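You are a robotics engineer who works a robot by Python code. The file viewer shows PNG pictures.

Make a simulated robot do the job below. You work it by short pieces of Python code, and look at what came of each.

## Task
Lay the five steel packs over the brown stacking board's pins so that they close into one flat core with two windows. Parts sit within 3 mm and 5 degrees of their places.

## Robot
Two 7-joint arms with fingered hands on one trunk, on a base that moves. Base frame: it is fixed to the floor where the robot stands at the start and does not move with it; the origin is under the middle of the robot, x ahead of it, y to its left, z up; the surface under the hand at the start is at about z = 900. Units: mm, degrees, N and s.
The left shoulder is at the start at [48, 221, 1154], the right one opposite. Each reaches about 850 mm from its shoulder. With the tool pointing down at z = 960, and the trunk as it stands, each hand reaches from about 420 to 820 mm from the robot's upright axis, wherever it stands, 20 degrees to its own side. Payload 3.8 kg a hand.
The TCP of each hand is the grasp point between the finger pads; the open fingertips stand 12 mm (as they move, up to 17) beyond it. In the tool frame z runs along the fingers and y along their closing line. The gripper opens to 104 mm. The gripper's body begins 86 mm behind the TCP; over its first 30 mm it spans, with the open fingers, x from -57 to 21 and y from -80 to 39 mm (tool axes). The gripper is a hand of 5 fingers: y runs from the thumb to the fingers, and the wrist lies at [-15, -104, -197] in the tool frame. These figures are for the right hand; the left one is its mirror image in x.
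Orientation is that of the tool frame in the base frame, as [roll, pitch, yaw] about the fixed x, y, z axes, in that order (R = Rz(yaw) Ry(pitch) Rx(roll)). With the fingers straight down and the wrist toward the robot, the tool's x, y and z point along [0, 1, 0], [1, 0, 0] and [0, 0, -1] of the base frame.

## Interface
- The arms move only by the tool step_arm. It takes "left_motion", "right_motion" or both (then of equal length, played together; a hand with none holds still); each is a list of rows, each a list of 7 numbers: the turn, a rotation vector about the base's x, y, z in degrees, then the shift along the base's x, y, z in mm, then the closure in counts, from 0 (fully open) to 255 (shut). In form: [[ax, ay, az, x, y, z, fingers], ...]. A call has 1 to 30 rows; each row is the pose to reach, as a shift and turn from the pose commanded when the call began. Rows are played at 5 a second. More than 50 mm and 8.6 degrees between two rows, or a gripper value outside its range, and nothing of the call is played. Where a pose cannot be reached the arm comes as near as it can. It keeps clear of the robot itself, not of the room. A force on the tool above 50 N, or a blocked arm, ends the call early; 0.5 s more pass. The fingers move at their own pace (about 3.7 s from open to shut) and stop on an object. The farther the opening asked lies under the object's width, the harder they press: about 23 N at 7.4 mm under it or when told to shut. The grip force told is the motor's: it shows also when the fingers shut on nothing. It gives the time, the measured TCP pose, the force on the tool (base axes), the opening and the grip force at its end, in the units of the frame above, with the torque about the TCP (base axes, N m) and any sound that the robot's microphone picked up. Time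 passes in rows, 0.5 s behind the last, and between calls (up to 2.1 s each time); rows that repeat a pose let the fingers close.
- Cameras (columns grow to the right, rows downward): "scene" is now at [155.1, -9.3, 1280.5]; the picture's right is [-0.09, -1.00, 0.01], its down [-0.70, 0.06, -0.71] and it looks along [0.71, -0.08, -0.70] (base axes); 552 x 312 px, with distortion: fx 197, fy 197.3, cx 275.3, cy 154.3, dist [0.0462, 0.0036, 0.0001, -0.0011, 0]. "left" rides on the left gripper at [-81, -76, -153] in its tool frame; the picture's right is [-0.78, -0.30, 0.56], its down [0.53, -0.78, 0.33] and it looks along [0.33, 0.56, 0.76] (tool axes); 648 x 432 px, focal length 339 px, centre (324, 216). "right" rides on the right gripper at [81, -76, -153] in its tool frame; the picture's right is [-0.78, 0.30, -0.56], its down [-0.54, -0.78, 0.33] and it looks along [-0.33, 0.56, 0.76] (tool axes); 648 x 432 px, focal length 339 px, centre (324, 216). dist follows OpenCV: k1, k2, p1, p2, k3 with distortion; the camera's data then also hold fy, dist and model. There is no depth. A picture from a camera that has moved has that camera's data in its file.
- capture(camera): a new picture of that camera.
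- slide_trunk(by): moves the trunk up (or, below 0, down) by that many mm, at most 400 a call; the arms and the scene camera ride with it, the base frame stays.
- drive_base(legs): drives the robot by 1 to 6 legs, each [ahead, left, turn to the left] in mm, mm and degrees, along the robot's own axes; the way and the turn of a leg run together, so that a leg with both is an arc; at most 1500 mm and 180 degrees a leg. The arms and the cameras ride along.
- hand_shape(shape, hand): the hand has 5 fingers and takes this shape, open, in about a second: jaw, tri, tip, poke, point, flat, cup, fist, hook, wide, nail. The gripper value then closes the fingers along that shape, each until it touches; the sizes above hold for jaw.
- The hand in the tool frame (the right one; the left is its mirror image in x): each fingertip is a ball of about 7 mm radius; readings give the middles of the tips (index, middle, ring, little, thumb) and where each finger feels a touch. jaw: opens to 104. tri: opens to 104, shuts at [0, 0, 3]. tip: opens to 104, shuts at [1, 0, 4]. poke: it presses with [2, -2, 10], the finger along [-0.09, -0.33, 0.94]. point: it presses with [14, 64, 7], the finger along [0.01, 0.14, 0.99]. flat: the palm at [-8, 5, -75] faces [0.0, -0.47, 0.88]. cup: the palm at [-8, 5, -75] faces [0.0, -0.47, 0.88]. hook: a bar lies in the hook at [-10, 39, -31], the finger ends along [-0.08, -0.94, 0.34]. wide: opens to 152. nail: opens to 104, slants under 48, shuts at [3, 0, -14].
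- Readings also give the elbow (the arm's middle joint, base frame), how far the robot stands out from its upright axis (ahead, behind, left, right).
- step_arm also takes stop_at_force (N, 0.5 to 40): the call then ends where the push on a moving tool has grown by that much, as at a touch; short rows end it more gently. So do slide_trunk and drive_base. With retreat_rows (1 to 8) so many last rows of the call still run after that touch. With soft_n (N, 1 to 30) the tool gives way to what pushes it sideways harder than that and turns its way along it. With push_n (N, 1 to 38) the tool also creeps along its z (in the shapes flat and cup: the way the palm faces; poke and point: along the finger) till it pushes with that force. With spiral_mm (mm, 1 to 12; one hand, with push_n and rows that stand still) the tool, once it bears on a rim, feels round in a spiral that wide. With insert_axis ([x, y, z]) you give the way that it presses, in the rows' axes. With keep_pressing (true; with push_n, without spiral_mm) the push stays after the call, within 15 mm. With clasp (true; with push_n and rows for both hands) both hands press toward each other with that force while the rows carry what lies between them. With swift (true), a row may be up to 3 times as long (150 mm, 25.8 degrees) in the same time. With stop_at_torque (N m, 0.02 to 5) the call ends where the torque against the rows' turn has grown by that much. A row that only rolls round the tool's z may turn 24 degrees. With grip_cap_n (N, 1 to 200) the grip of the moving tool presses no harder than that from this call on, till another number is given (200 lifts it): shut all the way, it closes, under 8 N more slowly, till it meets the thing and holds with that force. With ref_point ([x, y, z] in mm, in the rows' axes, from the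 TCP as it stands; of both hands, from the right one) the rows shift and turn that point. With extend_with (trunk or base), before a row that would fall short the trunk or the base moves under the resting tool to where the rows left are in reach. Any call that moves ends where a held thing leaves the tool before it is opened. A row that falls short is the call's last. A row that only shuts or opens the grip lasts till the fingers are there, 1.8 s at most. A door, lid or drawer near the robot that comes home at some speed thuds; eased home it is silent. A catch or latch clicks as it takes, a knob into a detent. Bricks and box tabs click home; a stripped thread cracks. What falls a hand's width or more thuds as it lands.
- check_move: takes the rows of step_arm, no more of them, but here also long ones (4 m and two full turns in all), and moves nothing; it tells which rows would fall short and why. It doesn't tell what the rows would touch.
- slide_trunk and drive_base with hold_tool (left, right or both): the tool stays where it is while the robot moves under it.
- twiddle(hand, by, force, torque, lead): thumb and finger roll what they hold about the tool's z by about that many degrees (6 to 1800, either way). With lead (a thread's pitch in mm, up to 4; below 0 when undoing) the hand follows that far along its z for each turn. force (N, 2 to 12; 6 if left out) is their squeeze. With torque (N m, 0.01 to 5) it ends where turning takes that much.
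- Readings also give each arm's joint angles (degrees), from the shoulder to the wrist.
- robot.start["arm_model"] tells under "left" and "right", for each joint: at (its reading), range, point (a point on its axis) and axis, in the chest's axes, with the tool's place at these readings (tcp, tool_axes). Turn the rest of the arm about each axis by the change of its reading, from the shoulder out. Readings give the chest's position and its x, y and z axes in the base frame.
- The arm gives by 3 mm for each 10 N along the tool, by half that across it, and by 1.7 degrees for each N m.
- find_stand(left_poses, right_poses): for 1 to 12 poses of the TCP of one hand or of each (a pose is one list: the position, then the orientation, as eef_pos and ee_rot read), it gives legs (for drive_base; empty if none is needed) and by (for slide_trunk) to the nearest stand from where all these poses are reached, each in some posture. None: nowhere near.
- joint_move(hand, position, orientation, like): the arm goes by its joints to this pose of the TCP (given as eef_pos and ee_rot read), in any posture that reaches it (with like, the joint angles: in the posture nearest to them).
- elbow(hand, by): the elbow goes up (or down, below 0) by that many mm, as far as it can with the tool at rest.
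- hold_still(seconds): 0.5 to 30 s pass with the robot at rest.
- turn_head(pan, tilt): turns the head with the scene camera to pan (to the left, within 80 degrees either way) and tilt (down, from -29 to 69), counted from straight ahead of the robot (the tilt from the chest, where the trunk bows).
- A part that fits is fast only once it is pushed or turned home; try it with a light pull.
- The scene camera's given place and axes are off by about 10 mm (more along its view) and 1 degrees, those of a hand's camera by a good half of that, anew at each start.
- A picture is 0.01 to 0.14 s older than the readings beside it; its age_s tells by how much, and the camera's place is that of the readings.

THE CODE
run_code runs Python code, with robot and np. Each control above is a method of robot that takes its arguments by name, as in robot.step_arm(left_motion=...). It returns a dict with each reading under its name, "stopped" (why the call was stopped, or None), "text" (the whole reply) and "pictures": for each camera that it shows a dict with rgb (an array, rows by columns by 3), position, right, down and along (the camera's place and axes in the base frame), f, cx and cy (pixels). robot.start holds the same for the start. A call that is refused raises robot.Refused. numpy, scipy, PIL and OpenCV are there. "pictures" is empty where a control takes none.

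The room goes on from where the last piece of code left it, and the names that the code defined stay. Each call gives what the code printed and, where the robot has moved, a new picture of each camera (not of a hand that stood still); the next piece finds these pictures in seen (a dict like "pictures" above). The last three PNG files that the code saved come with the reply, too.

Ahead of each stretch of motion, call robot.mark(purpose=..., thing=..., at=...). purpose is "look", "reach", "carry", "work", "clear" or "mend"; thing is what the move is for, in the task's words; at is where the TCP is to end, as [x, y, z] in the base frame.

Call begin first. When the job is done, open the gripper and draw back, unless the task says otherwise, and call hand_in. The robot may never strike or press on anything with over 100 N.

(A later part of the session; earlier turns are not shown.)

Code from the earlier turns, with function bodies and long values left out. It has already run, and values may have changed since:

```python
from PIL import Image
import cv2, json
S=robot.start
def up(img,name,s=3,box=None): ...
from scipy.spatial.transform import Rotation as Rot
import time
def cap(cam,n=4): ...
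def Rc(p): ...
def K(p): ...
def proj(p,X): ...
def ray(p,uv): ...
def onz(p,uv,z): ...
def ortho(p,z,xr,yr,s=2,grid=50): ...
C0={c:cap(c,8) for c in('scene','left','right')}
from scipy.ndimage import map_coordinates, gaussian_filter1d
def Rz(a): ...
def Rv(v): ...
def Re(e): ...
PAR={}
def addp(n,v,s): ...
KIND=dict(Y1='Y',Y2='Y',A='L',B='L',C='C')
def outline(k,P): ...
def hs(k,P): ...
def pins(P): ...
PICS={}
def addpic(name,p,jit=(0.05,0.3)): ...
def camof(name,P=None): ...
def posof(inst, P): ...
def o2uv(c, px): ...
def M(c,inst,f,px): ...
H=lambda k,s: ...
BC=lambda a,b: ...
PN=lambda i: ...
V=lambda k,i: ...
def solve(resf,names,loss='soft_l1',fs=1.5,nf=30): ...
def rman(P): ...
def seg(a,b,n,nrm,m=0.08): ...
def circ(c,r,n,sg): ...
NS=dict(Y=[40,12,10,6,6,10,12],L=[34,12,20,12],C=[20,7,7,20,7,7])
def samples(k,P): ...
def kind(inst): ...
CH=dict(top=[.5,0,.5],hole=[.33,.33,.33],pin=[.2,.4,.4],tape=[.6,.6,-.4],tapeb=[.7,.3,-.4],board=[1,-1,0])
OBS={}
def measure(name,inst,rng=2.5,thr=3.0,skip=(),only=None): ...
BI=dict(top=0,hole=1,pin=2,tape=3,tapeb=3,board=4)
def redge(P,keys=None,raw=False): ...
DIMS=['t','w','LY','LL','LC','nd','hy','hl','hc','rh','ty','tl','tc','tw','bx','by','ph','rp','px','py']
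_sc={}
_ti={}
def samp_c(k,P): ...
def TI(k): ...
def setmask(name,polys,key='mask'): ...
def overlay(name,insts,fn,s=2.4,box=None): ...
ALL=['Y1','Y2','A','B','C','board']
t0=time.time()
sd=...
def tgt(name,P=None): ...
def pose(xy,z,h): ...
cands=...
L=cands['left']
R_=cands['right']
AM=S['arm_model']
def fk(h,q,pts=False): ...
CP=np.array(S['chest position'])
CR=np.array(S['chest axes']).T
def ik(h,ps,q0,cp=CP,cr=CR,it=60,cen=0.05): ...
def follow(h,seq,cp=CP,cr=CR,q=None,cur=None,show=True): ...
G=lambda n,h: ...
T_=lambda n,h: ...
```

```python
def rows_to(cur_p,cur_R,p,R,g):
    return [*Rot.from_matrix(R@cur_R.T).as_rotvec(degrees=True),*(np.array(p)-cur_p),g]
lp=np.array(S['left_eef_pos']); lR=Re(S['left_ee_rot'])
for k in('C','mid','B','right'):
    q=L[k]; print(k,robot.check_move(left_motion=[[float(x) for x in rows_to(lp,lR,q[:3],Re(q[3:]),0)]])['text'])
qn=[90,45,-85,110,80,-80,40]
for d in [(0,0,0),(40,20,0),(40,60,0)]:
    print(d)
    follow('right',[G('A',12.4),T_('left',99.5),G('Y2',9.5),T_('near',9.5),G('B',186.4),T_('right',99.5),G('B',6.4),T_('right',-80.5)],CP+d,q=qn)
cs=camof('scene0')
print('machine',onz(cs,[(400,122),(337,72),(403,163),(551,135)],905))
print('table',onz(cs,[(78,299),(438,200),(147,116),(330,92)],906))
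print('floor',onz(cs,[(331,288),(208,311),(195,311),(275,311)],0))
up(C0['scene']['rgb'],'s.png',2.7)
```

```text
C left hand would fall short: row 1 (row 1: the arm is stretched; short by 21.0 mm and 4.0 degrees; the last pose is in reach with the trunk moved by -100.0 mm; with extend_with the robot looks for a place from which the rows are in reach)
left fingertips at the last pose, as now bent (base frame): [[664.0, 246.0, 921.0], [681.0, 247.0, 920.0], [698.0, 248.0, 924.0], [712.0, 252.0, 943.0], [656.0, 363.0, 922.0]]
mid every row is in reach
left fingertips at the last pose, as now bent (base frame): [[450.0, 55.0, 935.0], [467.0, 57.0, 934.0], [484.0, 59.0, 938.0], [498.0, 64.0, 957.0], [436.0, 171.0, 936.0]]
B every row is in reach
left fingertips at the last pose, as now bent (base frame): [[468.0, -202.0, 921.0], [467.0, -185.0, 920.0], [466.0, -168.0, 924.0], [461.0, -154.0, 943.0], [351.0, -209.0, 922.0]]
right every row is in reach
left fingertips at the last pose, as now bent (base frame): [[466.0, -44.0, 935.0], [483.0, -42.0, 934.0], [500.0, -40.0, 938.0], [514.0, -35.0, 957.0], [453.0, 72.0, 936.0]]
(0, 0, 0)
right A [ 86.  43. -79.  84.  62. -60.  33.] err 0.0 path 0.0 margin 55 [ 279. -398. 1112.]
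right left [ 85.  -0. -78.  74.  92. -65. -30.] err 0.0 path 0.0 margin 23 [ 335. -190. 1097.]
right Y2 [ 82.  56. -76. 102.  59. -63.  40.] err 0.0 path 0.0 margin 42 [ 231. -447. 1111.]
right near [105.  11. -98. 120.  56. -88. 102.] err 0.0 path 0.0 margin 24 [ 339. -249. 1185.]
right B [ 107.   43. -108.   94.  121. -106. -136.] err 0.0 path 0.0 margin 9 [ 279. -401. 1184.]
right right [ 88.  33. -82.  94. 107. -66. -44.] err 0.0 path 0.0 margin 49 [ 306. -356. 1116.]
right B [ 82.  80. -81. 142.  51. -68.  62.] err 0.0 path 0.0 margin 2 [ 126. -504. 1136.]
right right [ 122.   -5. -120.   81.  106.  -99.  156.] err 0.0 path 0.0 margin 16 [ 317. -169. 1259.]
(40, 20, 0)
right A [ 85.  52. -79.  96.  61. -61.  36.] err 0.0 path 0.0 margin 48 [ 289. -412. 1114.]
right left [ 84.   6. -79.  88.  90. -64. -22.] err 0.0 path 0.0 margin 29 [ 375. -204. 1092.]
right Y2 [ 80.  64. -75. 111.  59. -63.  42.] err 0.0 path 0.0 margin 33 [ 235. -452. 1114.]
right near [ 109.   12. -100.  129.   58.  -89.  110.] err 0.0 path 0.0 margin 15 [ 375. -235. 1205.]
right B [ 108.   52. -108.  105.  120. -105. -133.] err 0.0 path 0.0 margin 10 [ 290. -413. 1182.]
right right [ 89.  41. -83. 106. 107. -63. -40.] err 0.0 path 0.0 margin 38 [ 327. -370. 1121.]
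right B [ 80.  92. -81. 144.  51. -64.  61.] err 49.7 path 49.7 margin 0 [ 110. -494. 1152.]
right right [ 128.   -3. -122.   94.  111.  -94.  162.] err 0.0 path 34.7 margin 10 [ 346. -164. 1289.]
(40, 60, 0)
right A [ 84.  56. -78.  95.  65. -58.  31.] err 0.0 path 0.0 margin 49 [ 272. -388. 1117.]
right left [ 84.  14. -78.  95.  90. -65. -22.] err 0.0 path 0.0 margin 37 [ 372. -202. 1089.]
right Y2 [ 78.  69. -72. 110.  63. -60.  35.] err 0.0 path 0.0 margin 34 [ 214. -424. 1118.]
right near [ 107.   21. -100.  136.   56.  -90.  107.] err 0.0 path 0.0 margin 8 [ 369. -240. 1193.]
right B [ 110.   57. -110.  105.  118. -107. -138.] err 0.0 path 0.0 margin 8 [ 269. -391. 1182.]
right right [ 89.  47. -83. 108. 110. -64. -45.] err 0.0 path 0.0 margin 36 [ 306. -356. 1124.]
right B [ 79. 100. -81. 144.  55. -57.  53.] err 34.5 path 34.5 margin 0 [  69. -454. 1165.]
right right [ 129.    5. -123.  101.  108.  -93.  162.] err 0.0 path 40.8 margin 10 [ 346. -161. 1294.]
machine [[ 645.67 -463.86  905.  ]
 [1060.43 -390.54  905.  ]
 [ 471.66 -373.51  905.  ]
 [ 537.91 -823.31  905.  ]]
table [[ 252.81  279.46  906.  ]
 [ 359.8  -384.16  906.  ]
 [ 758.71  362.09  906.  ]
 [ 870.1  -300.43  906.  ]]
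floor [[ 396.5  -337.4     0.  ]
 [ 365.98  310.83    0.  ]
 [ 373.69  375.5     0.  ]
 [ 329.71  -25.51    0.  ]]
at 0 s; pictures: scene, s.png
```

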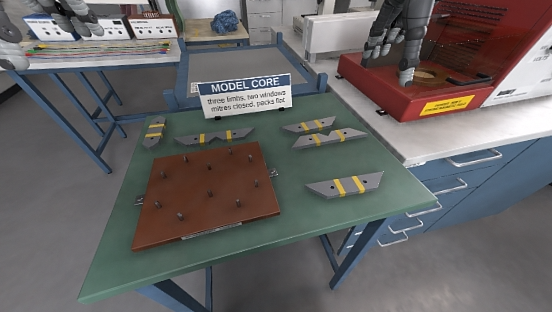

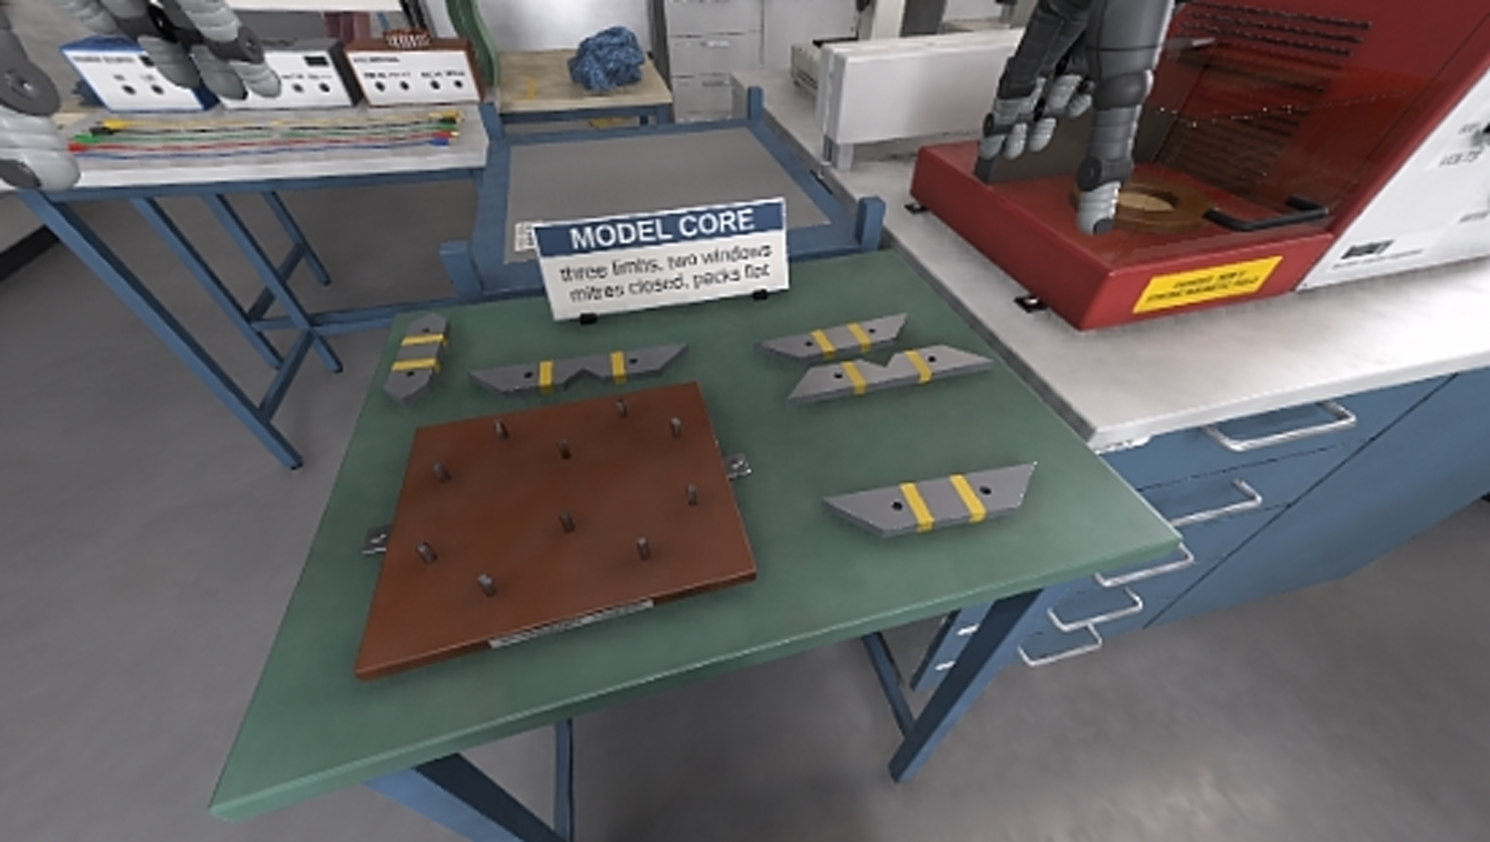

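```python
from scipy.interpolate import PchipInterpolator
ST=dict(S); LOG=[]
def upd(r,h=None,show=True):
    ST.update({k:v for k,v in r.items() if k!='pictures'}); LOG.append({k:v for k,v in r.items() if k!='pictures'})
    if show and h:
        print('t',ST['clock'],'stopped:',r['stopped']); print('  ',ST[h+'_eef_pos'],ST[h+'_ee_rot'],'F',ST[h+'_contact_force'],'T',ST[h+'_ft_torque'],'w',ST[h+'_gripper_width'],'g',ST[h+'_grip_force']); print('   tips',ST[h+'_fingertips'])
        print('   q',ST[h+'_joint angles'],{k:v for k,v in r.items() if k not in S})
    return r
def cur(h): return np.array(ST[h+'_eef_pos'],float),Re(ST[h+'_ee_rot'])
def Rh(hd): return Re([180,0,90+hd])
def head(R): return np.degrees(np.arctan2(R[1,1],R[0,1]))
GR=dict(left=0,right=0)
def gw(w): return float(np.clip(255*(1-w/104),0,255))
def path(h,wps,R1=None,g=None,v=170,om=32,rs=(0,1),gs=(0,0.7),rv=None,n=None,rad=30):
    """smooth rows through the way points (corners rounded), easing in and out"""
    p0,R0=cur(h); pts=np.array([p0]+[np.array(w,float) for w in wps])
    D=[pts[0]]
    for i in range(1,len(pts)-1):
        a,b,c=pts[i-1:i+2]; la,lc=np.linalg.norm(a-b),np.linalg.norm(c-b); ra,rc=min(rad,la*.5),min(rad,lc*.5)
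        A_,C_=b+(a-b)/la*ra,b+(c-b)/lc*rc
        D+=[(1-s)**2*A_+2*s*(1-s)*b+s*s*C_ for s in np.linspace(0,1,12)]
    D=np.array(D+[pts[-1]]); d=np.r_[0,np.cumsum(np.linalg.norm(np.diff(D,axis=0),axis=1)+1e-9)]
    if rv is None: rv=np.zeros(3) if R1 is None else Rot.from_matrix(R1@R0.T).as_rotvec(degrees=True)
    rv=np.array(rv,float)
    if n is None: n=int(np.clip(np.ceil(max(d[-1]/v,np.linalg.norm(rv)/om/(rs[1]-rs[0]))*5)+3,3,30))
    k=min(3,n//2); vel=np.ones(n); vel[:k]=(np.arange(k)+.7)/(k+.4); vel[-k:]=vel[:k][::-1]; s=np.cumsum(vel)/vel.sum()
    g0=GR[h]; g=g0 if g is None else g; rows=[]
    for i,x in enumerate(s):
        p=np.array([np.interp(x*d[-1],d,D[:,j]) for j in range(3)])
        rows.append([float(y) for y in [*(rv*np.clip((x-rs[0])/(rs[1]-rs[0]),0,1)),*(p-p0),g0+(g-g0)*np.clip(((i+1)/n-gs[0])/(gs[1]-gs[0]),0,1)]])
    return rows
def go(h,rows,**kw):
    r=robot.step_arm(**{h+'_motion':[[float(x) for x in q] for q in rows]},**kw); GR[h]=rows[-1][6]; return upd(r,h)
def chk(h,rows): 
    t=robot.check_move(**{h+'_motion':rows})['text']; print(len(rows),'rows:',t); return t.startswith('every')
def loc(inst,x,y=0):
    v=PAR[inst]; return v[:2]+(Rz(v[2])@[x,y,0])[:2]
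q=loc('Y1',8.5)
robot.mark(purpose='reach',thing='steel pack (far yoke)',at=[float(q[0]),float(q[1]),923.])
r=upd(robot.hand_shape(shape='tri',hand='left'),'left')
rows=path('left',[[*q,1010],[*q,968]],Rh(7.45),gw(46),rad=60)
if chk('left',rows): r=go('left',rows); print(r['text'])
```

```text
t 0.9 stopped: None
   [422.6, 200.2, 1206.8] [-180.0, 0.0, 90.0] F [-0.4, 0.1, 0.7] T [-0.01, 0.02, 0.02] w 102.1 g 0.1
   tips [[-8.3, 57.6, 2.8], [9.2, 58.9, 4.3], [25.5, -7.7, -49.2], [35.3, -8.9, -54.6], [0.4, -58.2, 2.0]]
   q [98.3, 52.7, -41.6, 118.6, 78.7, -115.2, 54.3] {}
13 rows: every row is in reach
left fingertips at the last pose, as now bent (base frame): [[684.0, 123.0, 966.0], [683.0, 140.0, 965.0], [614.0, 147.0, 1019.0], [612.0, 158.0, 1025.0], [567.0, 116.0, 967.0]]
t 4.7 stopped: None
   [626.2, 124.1, 968.6] [179.8, -0.1, 97.2] F [-0.3, -0.2, 0.0] T [0.03, 0.01, 0.02] w 44.4 g 0.0
   tips [[-7.8, 30.4, 4.0], [8.4, 30.6, 3.9], [25.5, -6.8, -55.3], [36.3, -8.0, -62.2], [-0.7, -31.1, 3.3]]
   q [86.0, 34.9, -72.7, 90.0, 48.3, -81.2, 59.5] {"left joints allow a turn about the tool's z of": [110.0, -90.0]}
clock: 4.7
left_eef_pos: [626.2, 124.1, 968.6]
left_ee_rot: [179.8, -0.1, 97.2]
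left_contact_force: [-0.3, -0.2, 0.0]
left_ft_torque: [0.03, 0.01, 0.02]
left_gripper_width: 44.4
left_grip_force: 0.0
left_shape: tri
left_fingertips: [[-7.8, 30.4, 4.0], [8.4, 30.6, 3.9], [25.5, -6.8, -55.3], [36.3, -8.0, -62.2], [-0.7, -31.1, 3.3]]
left_joint angles: [86.0, 34.9, -72.7, 90.0, 48.3, -81.2, 59.5]
left_elbow: [301.5, 365.7, 1111.3]
right_eef_pos: [470.7, -220.5, 1153.3]
right_ee_rot: [180.0, -0.1, 90.0]
right_contact_force: [-0.2, 1.4, 0.0]
right_ft_torque: [-0.03, 0.03, 0.0]
right_gripper_width: 103.7
right_grip_force: 0.0
right_shape: jaw
right_fingertips: [[6.5, 58.4, 2.7], [-10.7, 59.1, 4.0], [-27.2, 59.6, -0.7], [-42.8, 57.0, -19.1], [0.5, -58.7, 2.0]]
right_joint angles: [-4.3, 127.2, 36.2, 117.4, 103.9, -63.4, 49.8]
right_elbow: [113.0, -445.4, 1335.0]
left joints allow a turn about the tool's z of: [110.0, -90.0]
trunk travel left (down, up): [-232.0, 225.0]
robot x, y, heading: [-1.6, -2.5, 0.4]
stands out: [690.0, 316.0, 440.0, 523.0]
chest position: [8.9, -0.3, 1159.4]
chest axes: [[0.9911, 0.0, -0.1331], [0.0, 1.0, 0.0], [0.1331, 0.0, 0.9911]]
head pan, tilt: [-5.4, 36.8]
at 5 s; pictures: scene, left
```

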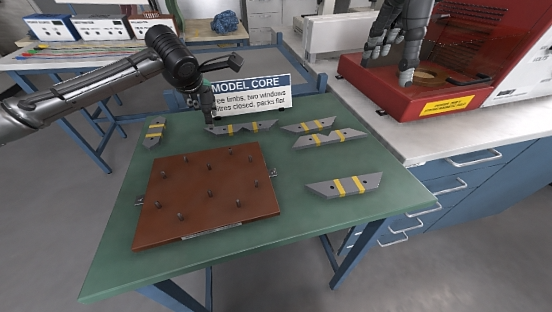

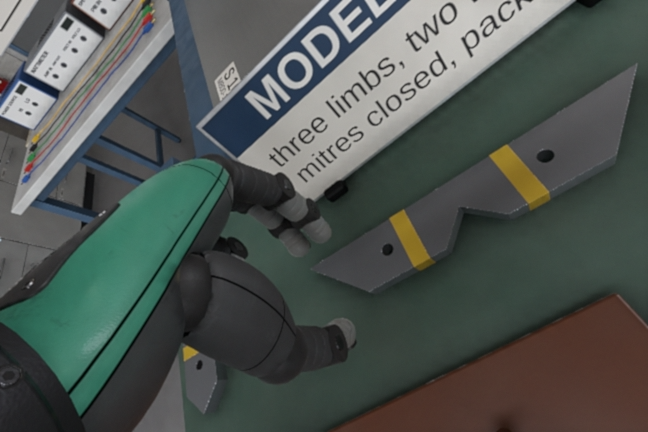

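```python
def snap(name,cam,n=4,jit=(0.08,0.4)):
    p=cap(cam,n); p['st']=dict(ST); addpic(name,p,jit); return p
def tips(h,st=None):
    st=st or ST; return np.array(st[h+'_fingertips'])@Re(st[h+'_ee_rot']).T+np.array(st[h+'_eef_pos'])
def tipview(name,h,fn,s=5,box=None,st=None):
    p=PICS[name]; c=camof(name); T=tips(h,st or p.get('st',S))[[0,1,4]]; uv=proj(c,T)
    if box is None: box=(max(0,int(uv[:,0].min()-50)),max(0,int(uv[:,1].min()-45)),int(uv[:,0].max()+50),int(uv[:,1].max()+40))
    im=cv2.resize(p['rgb'][box[1]:box[3],box[0]:box[2]],None,fx=s,fy=s,interpolation=cv2.INTER_CUBIC)
    im=(255*(im/255.)**0.7).astype(np.uint8)
    for x in T:
        d=x-c['position']; d/=np.linalg.norm(d); a=np.cross(d,[0,0,1]); a/=np.linalg.norm(a); b=np.cross(d,a)
        for an in np.arange(0,6.28,.2):
            u=(proj(c,x+7*(a*np.cos(an)+b*np.sin(an)))-box[:2]+.5)*s; cv2.circle(im,(int(u[0]),int(u[1])),1,(255,0,0),-1)
    Image.fromarray(im).save(fn); print(box,uv)
snap('l1','left'); snap('s1','scene')
for rng in(6,2,1.2):
    measure('l1','Y1',rng); measure('l1','board',rng,skip=('pin',))
    sd=solve(redge,list(PAR),'cauchy',1.0 if rng<3 else 5,15)
def rep(ns): 
    for n in ns: print(n,PAR[n],sd.get(n))
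rep(['zt','t','bt','w','LY','hy','rh','m_left','m_right','m_scene','Y1','board','j_l1','j_left0'])
overlay('l1',['Y1','board'],'l.png',3.5,(260,40,648,432)); tipview('l1','left','t.png',6); tipview('s1','left','t2.png',9)
```

```text
zt [909.65] [3.9]
t [11.44] [0.53]
bt [13.29] [0.72]
w [40.17] [0.2]
LY [238.29] [0.77]
hy [54.61] [0.16]
rh [3.99] [0.08]
m_left [ 0.12  0.19  0.4  -0.88 -0.81 -7.  ] [0.15 0.11 0.16 3.31 3.22 3.98]
m_right [-0.51 -0.28  0.16 -3.27 -1.42 12.78] [0.18 0.16 0.17 3.45 3.38 4.12]
m_scene [ 0.16 -0.19  0.84 -0.55 -0.25 -4.95] [0.1  0.15 0.16 3.5  3.34 4.22]
Y1 [616.25 119.65   7.15] [3.4  3.14 0.23]
board [446.93 111.35   9.19] [3.44 3.15 0.2 ]
j_l1 [-0.02 -0.   -0.02  0.01  0.11  0.13] [0.08 0.08 0.07 0.39 0.38 0.39]
j_left0 [ 0.01  0.    0.01 -0.01 -0.06 -0.08] [0.05 0.05 0.05 0.3  0.29 0.3 ]
(249, 186, 393, 371) [[319.47 231.19]
 [299.68 244.29]
 [343.13 331.47]]
(157, 70, 263, 167) [[213.31 115.27]
 [207.47 115.87]
 [210.76 127.98]]
at 5 s; pictures: l.png, t.png, t2.png
```

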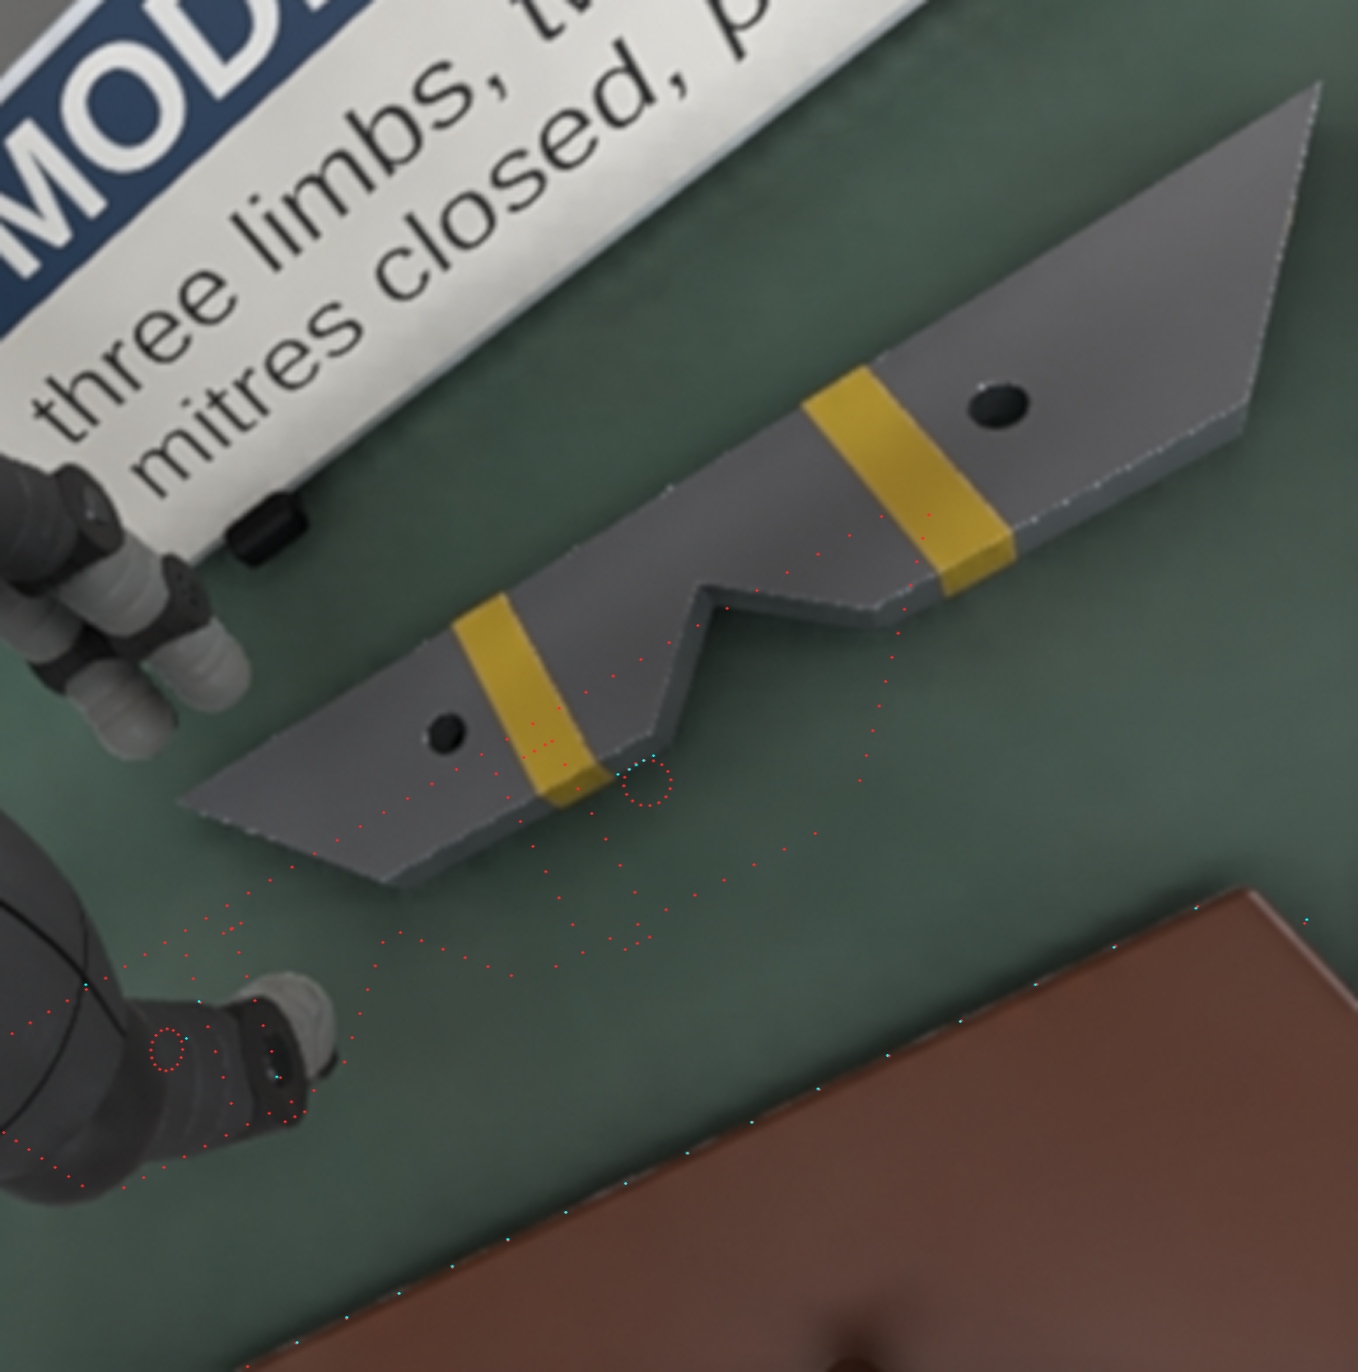

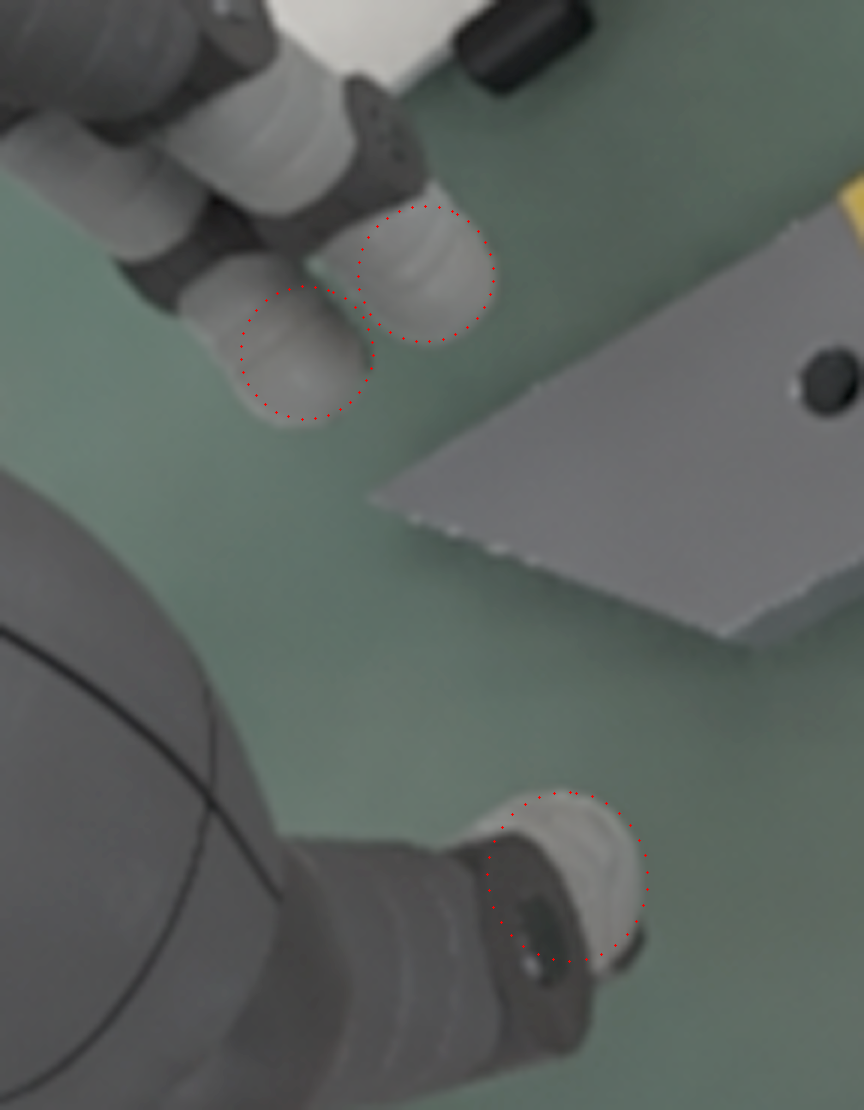

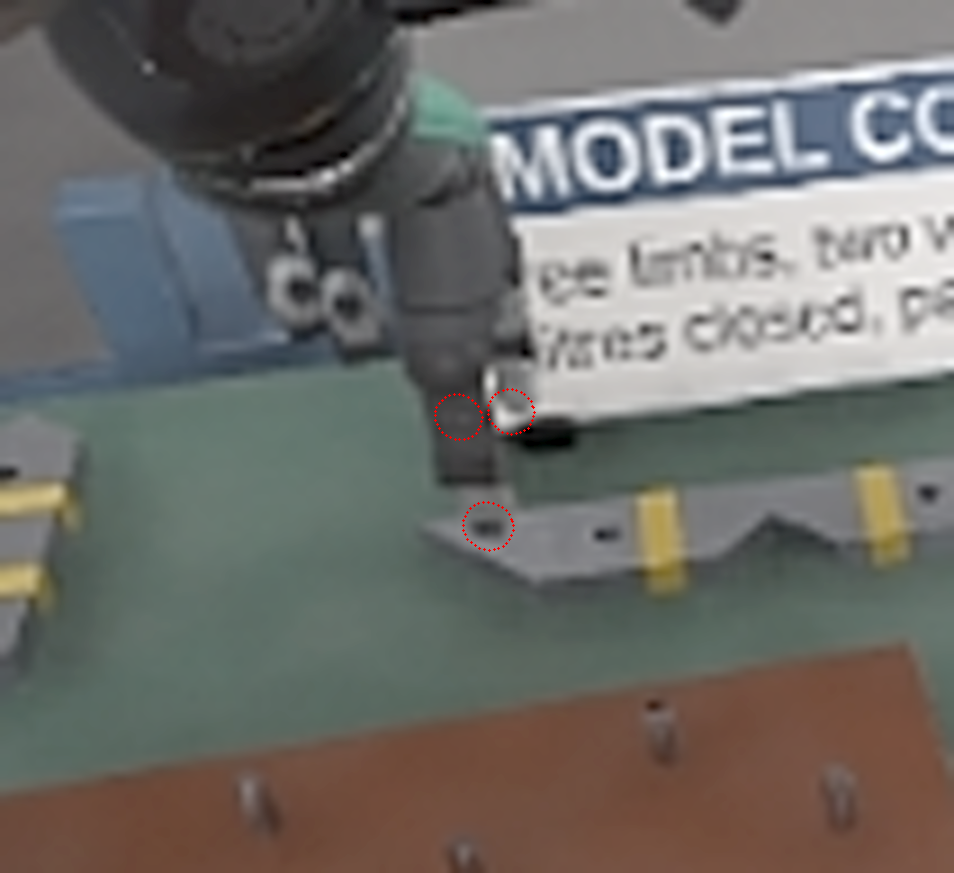

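```python
OBS.pop(('l1','Y1'),None); OBS.pop(('l1','board'),None)
sd=solve(redge,list(PAR),'cauchy',1.0,15)
hh=onz(camof('l1'),[(387,249),(545,155.5)],PAR['zt'][0]+PAR['t'][0]); d=hh[0]-hh[1]; print(hh,np.linalg.norm(d))
addp('Y1@2',[*hh.mean(0)[:2],np.degrees(np.arctan2(d[1],d[0]))-90],[50,50,20])
for rng in(3,1.5,1.2):
    measure('l1','Y1@2',rng); measure('l1','board',rng+1,skip=('pin',))
    for i in('Y1@2','Y2','A','B','C','board'): measure('s1',i,min(rng,1.5),skip=('pin',))
    sd=solve(redge,list(PAR),'cauchy',1.0,15)
rep(['zt','t','bt','w','LY','hy','rh','m_left','m_right','m_scene','Y1','Y1@2','board','j_l1','j_left0','j_s1'])
for k in OBS:
    if k[0] in('l1','s1'): print(k,len(OBS[k][0]),np.median(np.abs(redge(PAR,[k],True))).round(2))
overlay('l1',['Y1@2','board'],'l.png',3.5,(260,40,648,432)); overlay('s1',['Y1@2','Y2','A','B','C','board'],'s.png',5,(120,60,400,260))
# the sign: bottom and top corners from two views
def tri(obs):
    A_=np.zeros((3,3));b=np.zeros(3)
    for n,uv in obs:
        c=camof(n); d=ray(c,[uv])[0]; M_=np.eye(3)-np.outer(d,d); A_+=M_; b+=M_@c['position']
    return np.linalg.solve(A_,b)
print('sign TL',tri([('scene0',(196.5,83)),('left0',(342.5,102)),('l1',(196,126))]),'BL',tri([('scene0',(205,119)),('left0',(384,148))]),'TR',tri([('scene0',(290.5,73)),('right0',(285,31))]),'BR',tri([('scene0',(292,107)),('right0',(247,100))]))
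```

```text
[[646.75  99.15 917.84]
 [659.36  -9.43 917.84]] 109.3110205090063
zt [905.62] [3.84]
t [11.57] [0.4]
bt [13.82] [0.59]
w [40.5] [0.16]
LY [240.27] [0.64]
hy [55.14] [0.14]
rh [4.06] [0.06]
m_left [ -0.23   0.21   0.35  -0.38  -1.33 -10.55] [0.15 0.1  0.16 3.28 3.2  3.94]
m_right [-0.38 -0.43 -0.02 -0.91  2.26 13.18] [0.17 0.15 0.17 3.4  3.33 4.12]
m_scene [ 0.1  -0.38  0.69  3.22  2.81 -8.45] [0.08 0.14 0.15 3.43 3.3  4.17]
Y1 [615.01 119.67   7.35] [3.38 3.12 0.22]
Y1@2 [653.82  42.25   6.62] [3.45 3.16 0.21]
board [443.94 110.58   9.42] [3.4  3.13 0.19]
j_l1 [ 0.06 -0.02 -0.03 -0.17 -0.39 -0.13] [0.07 0.07 0.07 0.39 0.37 0.39]
j_left0 [-0.03  0.01  0.02  0.09  0.22  0.05] [0.05 0.05 0.05 0.3  0.29 0.3 ]
j_s1 [ 0.01 -0.01 -0.01  0.01  0.11 -0.03] [0.05 0.05 0.05 0.35 0.35 0.3 ]
('l1', 'Y1@2') 150 0.1
('l1', 'board') 16 0.22
('s1', 'Y1@2') 142 0.1
('s1', 'Y2') 143 0.08
('s1', 'A') 123 0.08
('s1', 'B') 124 0.09
('s1', 'C') 116 0.11
('s1', 'board') 85 0.08
sign TL [ 751.16  169.76 1016.31] BL [718.   165.19 909.4 ] TR [ 797.76 -125.32 1017.5 ] BR [ 769.59 -132.43  907.12]
at 5 s; pictures: l.png, s.png
```

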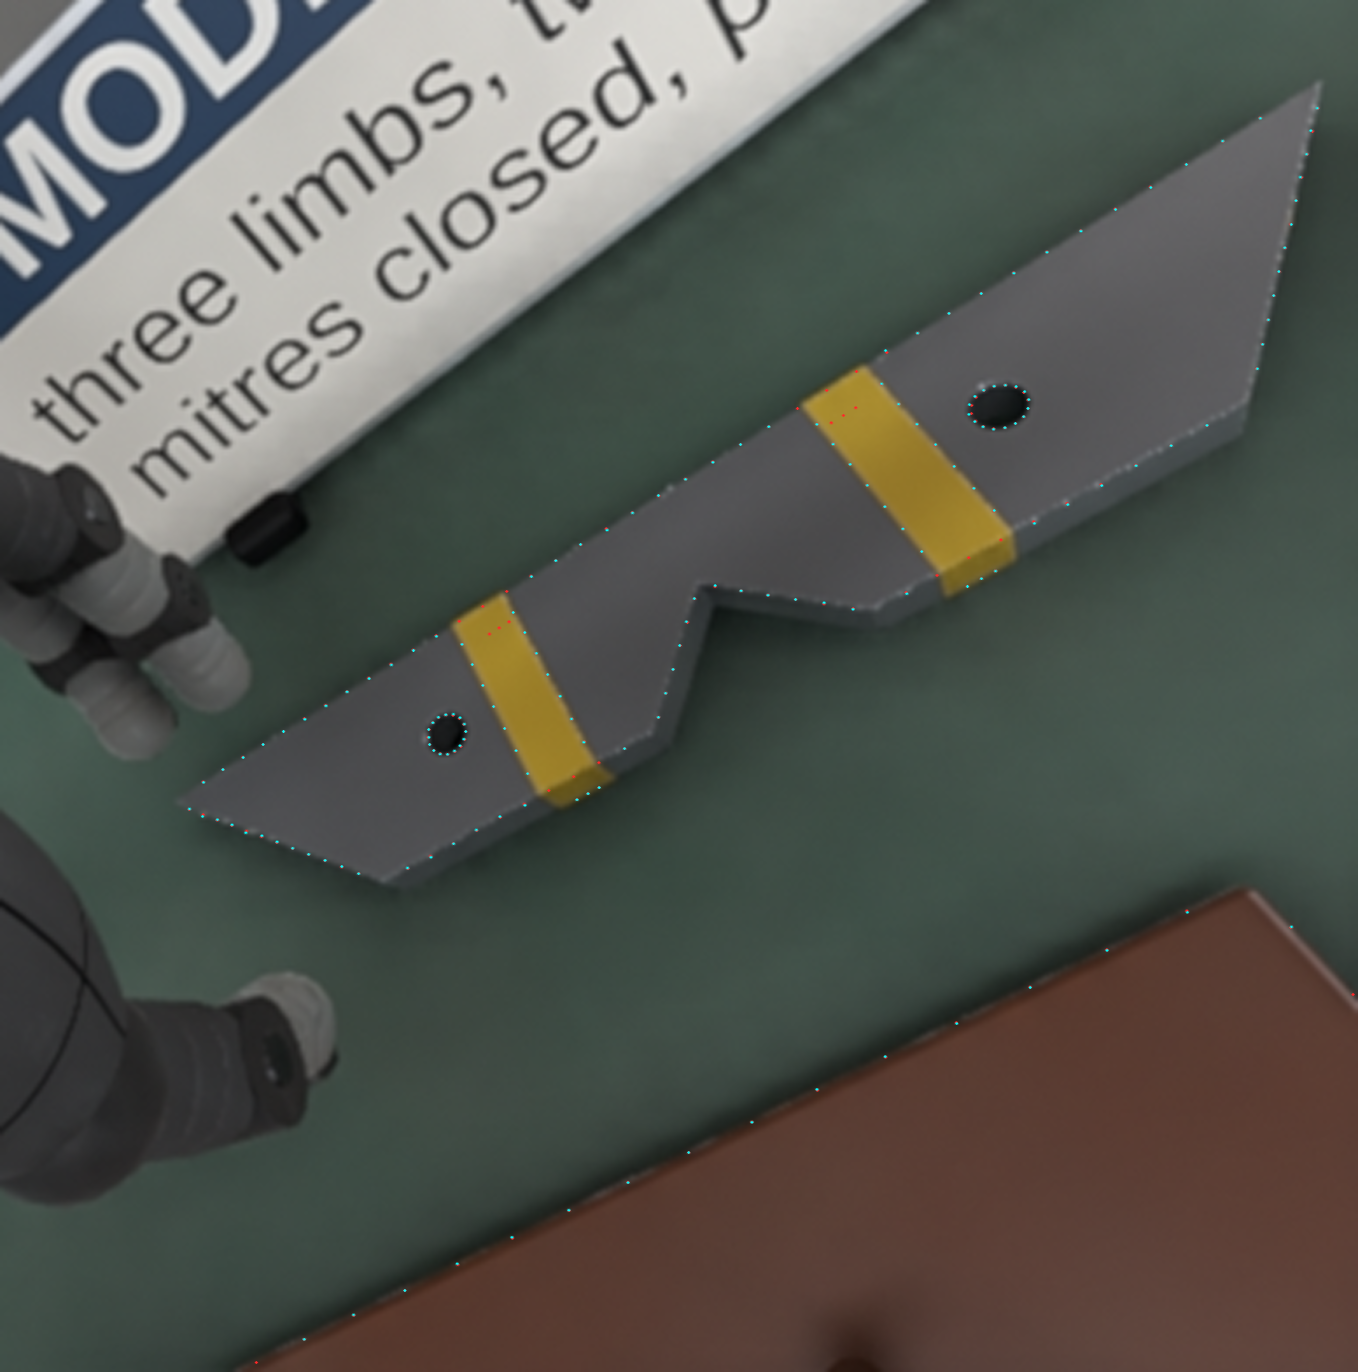

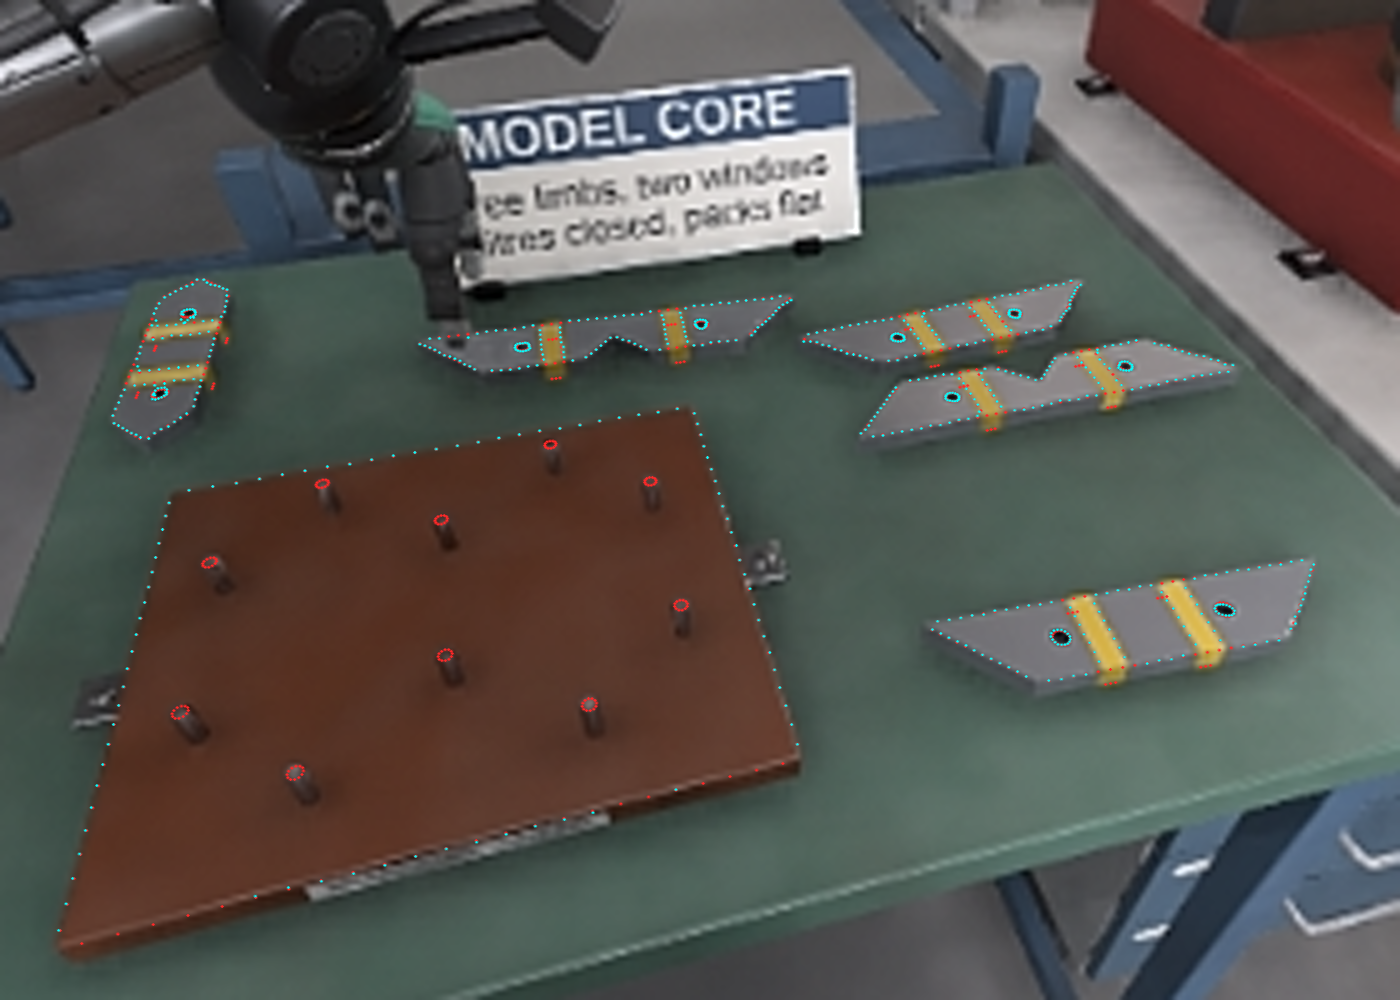

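```python
tipview('left0','left','t.png',5,(260,160,400,430)); tipview('right0','right','t2.png',5,(255,160,410,432)); tipview('l1','left','t3.png',6,(249,186,393,371))
```

```text
(260, 160, 400, 430) [[305.97 201.27]
 [287.03 212.93]
 [359.18 384.56]]
(255, 160, 410, 432) [[345.89 186.55]
 [365.72 201.99]
 [284.01 398.37]]
(249, 186, 393, 371) [[319.03 230.97]
 [299.59 243.78]
 [341.96 329.27]]
at 5 s; pictures: t.png, t2.png, t3.png
```

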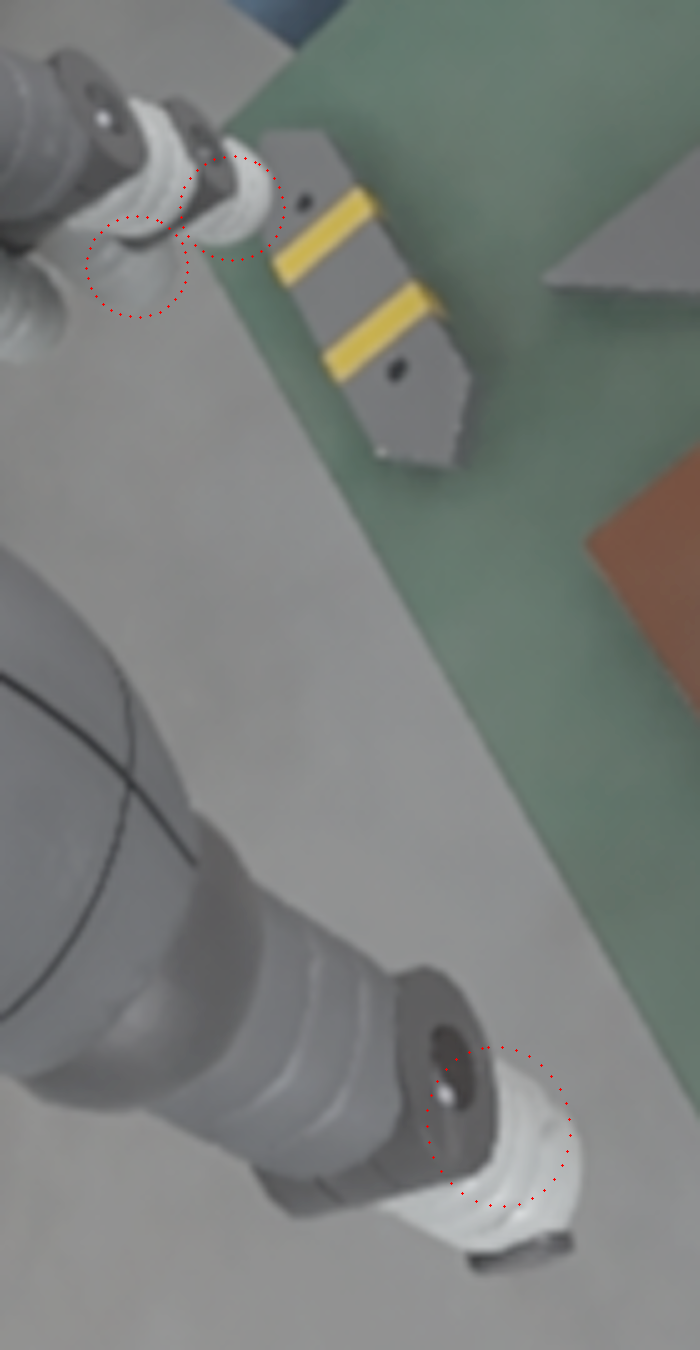

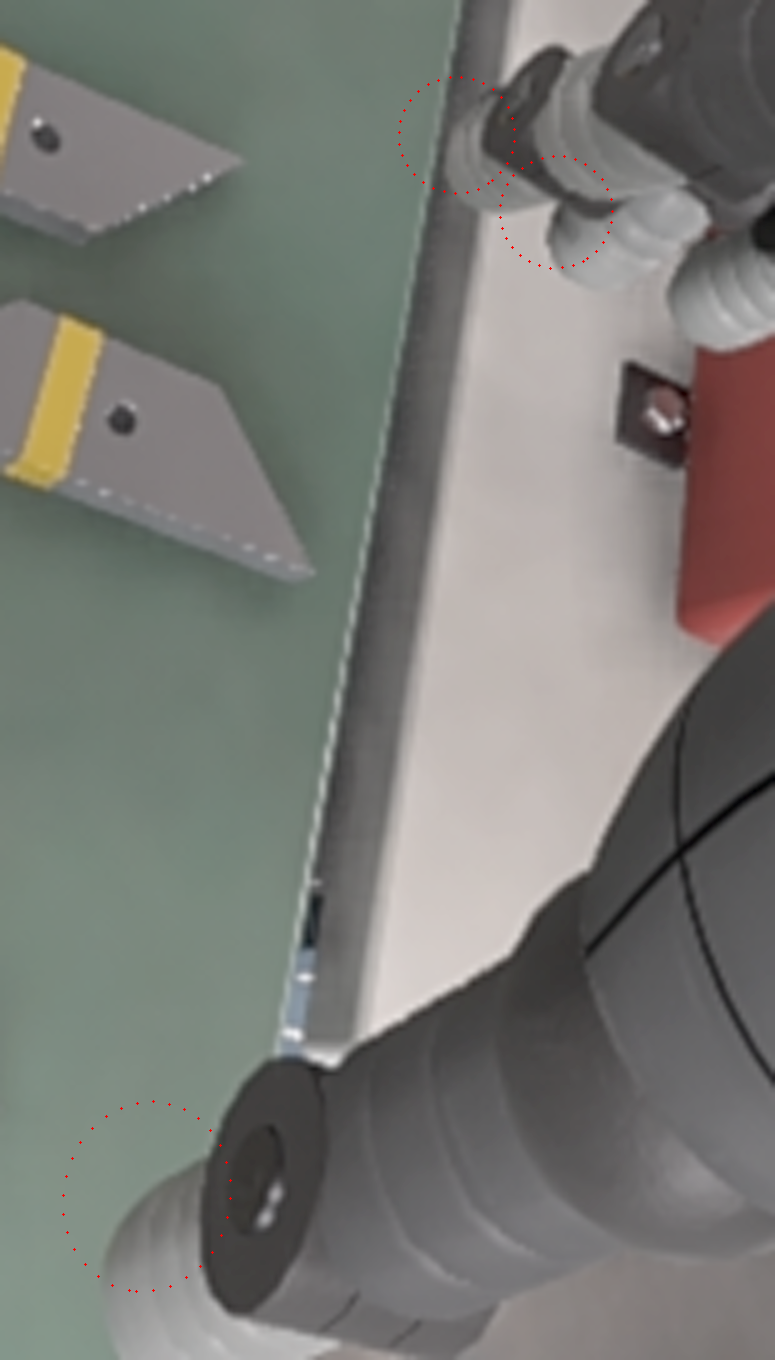

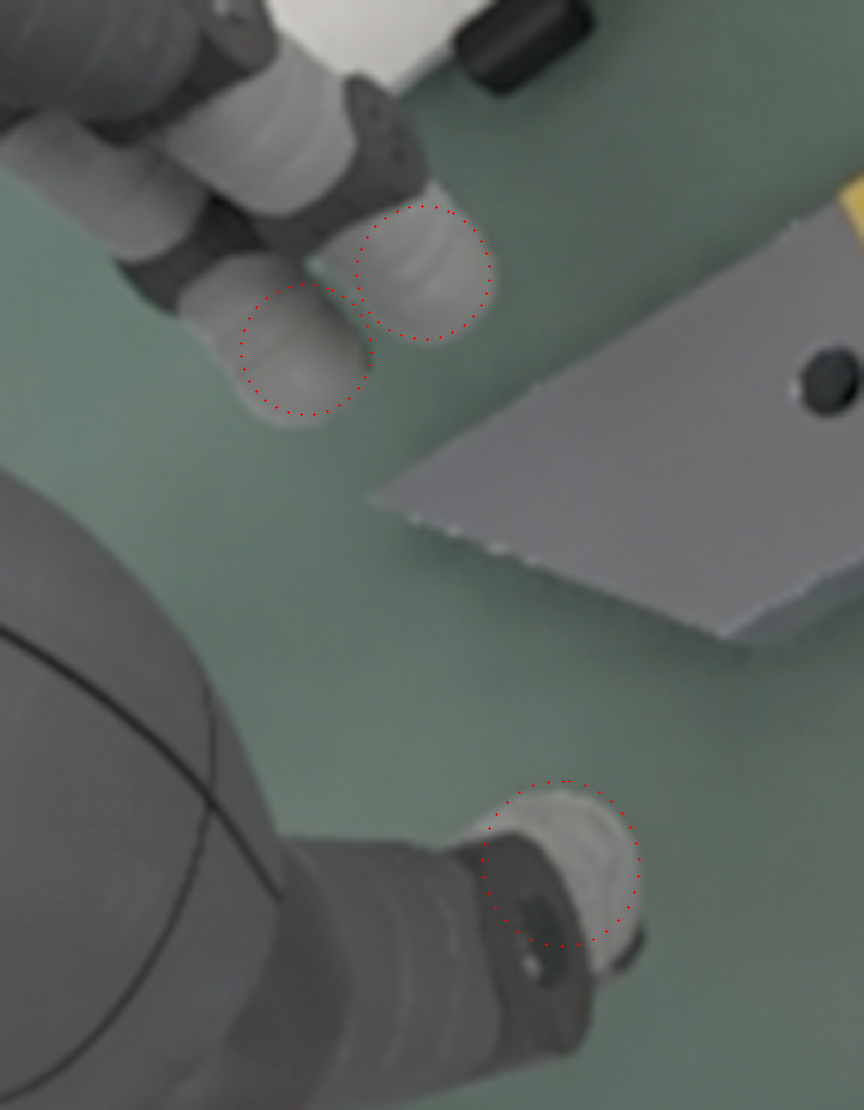

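```python
TIP=[]
def addtip(name,h,box,s,pxs):
    T=tips(h,PICS[name].get('st',S))[[0,1,4]]
    for x,px in zip(T,pxs):
        if px: TIP.append((name,x,np.array(box)+np.array(px)/s-.5))
addtip('left0','left',(260,160),5,[(220,190),(125,262),(508,1166)])
addtip('right0','right',(255,160),5,[(503,154),(603,235),(188,1272)])
addtip('l1','left',(249,186),6,[(427,278),(301,359),(562,878)])
def rtip(P):
    cs={n:camof(n,P) for n in set(t[0] for t in TIP)}
    return np.concatenate([(proj(cs[n],x)-uv)/1.5 for n,x,uv in TIP])
rall=lambda P:np.r_[redge(P),rtip(P)]
sd=solve(rall,list(PAR),'soft',1.5,25); sd=solve(rall,list(PAR),'cauchy',1.0,25)
rep(['zt','t','bt','w','LY','hy','rh','m_left','m_right','m_scene','Y1@2','Y2','A','B','C','board','j_l1','j_left0','j_s1']); print(rtip(PAR)*1.5)
```

```text
zt [899.89] [1.1]
t [11.56] [0.4]
bt [13.82] [0.58]
w [40.45] [0.15]
LY [239.94] [0.58]
hy [55.07] [0.12]
rh [4.05] [0.06]
m_left [-0.3   0.19  0.29 -0.11 -1.22 -2.81] [0.12 0.09 0.1  0.59 0.64 0.78]
m_right [-0.33 -0.49 -0.08 -5.21 -0.39 19.4 ] [0.15 0.11 0.1  0.69 0.75 0.81]
m_scene [ 0.08 -0.45  0.63  0.48  4.21 -1.23] [0.08 0.1  0.1  0.98 0.88 0.7 ]
Y1@2 [657.42  45.29   6.7 ] [0.67 0.47 0.14]
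Y2 [ 587.85 -205.71  189.48] [0.78 0.54 0.14]
A [ 647.49 -169.65   12.46] [0.84 0.52 0.17]
B [ 411.42 -202.6     6.42] [0.66 0.6  0.13]
C [664.33 304.17 -83.35] [0.95 0.7  0.2 ]
board [447.71 113.21   9.51] [0.52 0.51 0.12]
j_l1 [ 0.07 -0.02 -0.03 -0.21 -0.45 -0.18] [0.07 0.07 0.07 0.35 0.35 0.38]
j_left0 [-0.03  0.01  0.02  0.12  0.25  0.1 ] [0.05 0.05 0.05 0.28 0.28 0.29]
j_s1 [ 0.01 -0.01 -0.01  0.01  0.12 -0.03] [0.05 0.05 0.05 0.35 0.35 0.3 ]
[ 1.52  2.63  0.96  0.29 -0.87 -0.62 -0.92  0.31 -0.77 -0.09  0.76 -0.02 -1.08 -0.74 -0.22 -1.01  0.16  1.95]
at 5 s; pictures: none, as the robot has not moved
```

```python
q=loc('Y1@2',8.5)
robot.mark(purpose='reach',thing='steel pack (far yoke)',at=[float(q[0]),float(q[1]),912.])
rows=path('left',[[*q,960],[*q,932]],Rh(6.7),gw(38),rad=25,v=130)
if chk('left',rows): r=go('left',rows)
snap('l2','left')
HM={'left':[[(0,150),(215,150),(300,170),(345,225),(335,262),(300,275),(305,300),(360,300),(362,365),(290,390),(190,360),(170,431),(0,431)]]}
HM['right']=[[(660-x,y) for x,y in HM['left'][0]]]
setmask('l2',HM['left'])
def fitpic(name,insts,free=(),rngs=(4,1.5,1.2),skip=(),show=True):
    for rng in rngs:
        for i in insts: measure(name,i,rng,skip=skip)
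        keys=[(name,i) for i in insts if (name,i) in OBS]
        s_=solve(lambda P:redge(P,keys),list(free),'cauchy',1.0 if rng<3 else 4,15)
    if show:
        for k in keys: print(k,len(OBS[k][0]),np.median(np.abs(redge(PAR,[k],True))).round(2))
        for n in free: print(n,PAR[n],s_[n])
    return s_
fitpic('l2',['Y1@2'],['j_l2'])
overlay('l2',['Y1@2','board','A'],'l.png',2.2)
```

```text
8 rows: every row is in reach
left fingertips at the last pose, as now bent (base frame): [[696.0, 41.0, 927.0], [694.0, 58.0, 928.0], [655.0, 70.0, 987.0], [653.0, 82.0, 994.0], [634.0, 42.0, 929.0]]
t 6.6 stopped: None
   [664.2, 45.2, 931.2] [-180.0, -0.1, 97.3] F [-0.9, -0.7, -0.3] T [0.02, 0.01, 0.02] w 38.0 g 0.0
   tips [[-8.4, 26.9, 4.3], [8.8, 26.4, 3.5], [25.5, -6.8, -55.3], [35.7, -7.9, -61.8], [0.3, -26.6, 3.6]]
   q [85.9, 17.7, -76.1, 70.7, 44.3, -76.5, 60.2] {"left joints allow a turn about the tool's z of": [80.0, -60.0]}
('l2', 'Y1@2') 78 0.19
j_l2 [ 0.1  -0.   -0.07  0.06 -0.96 -0.  ] [0.06 0.07 0.06 0.23 0.23 0.25]
at 7 s; pictures: scene, left, l.png
```

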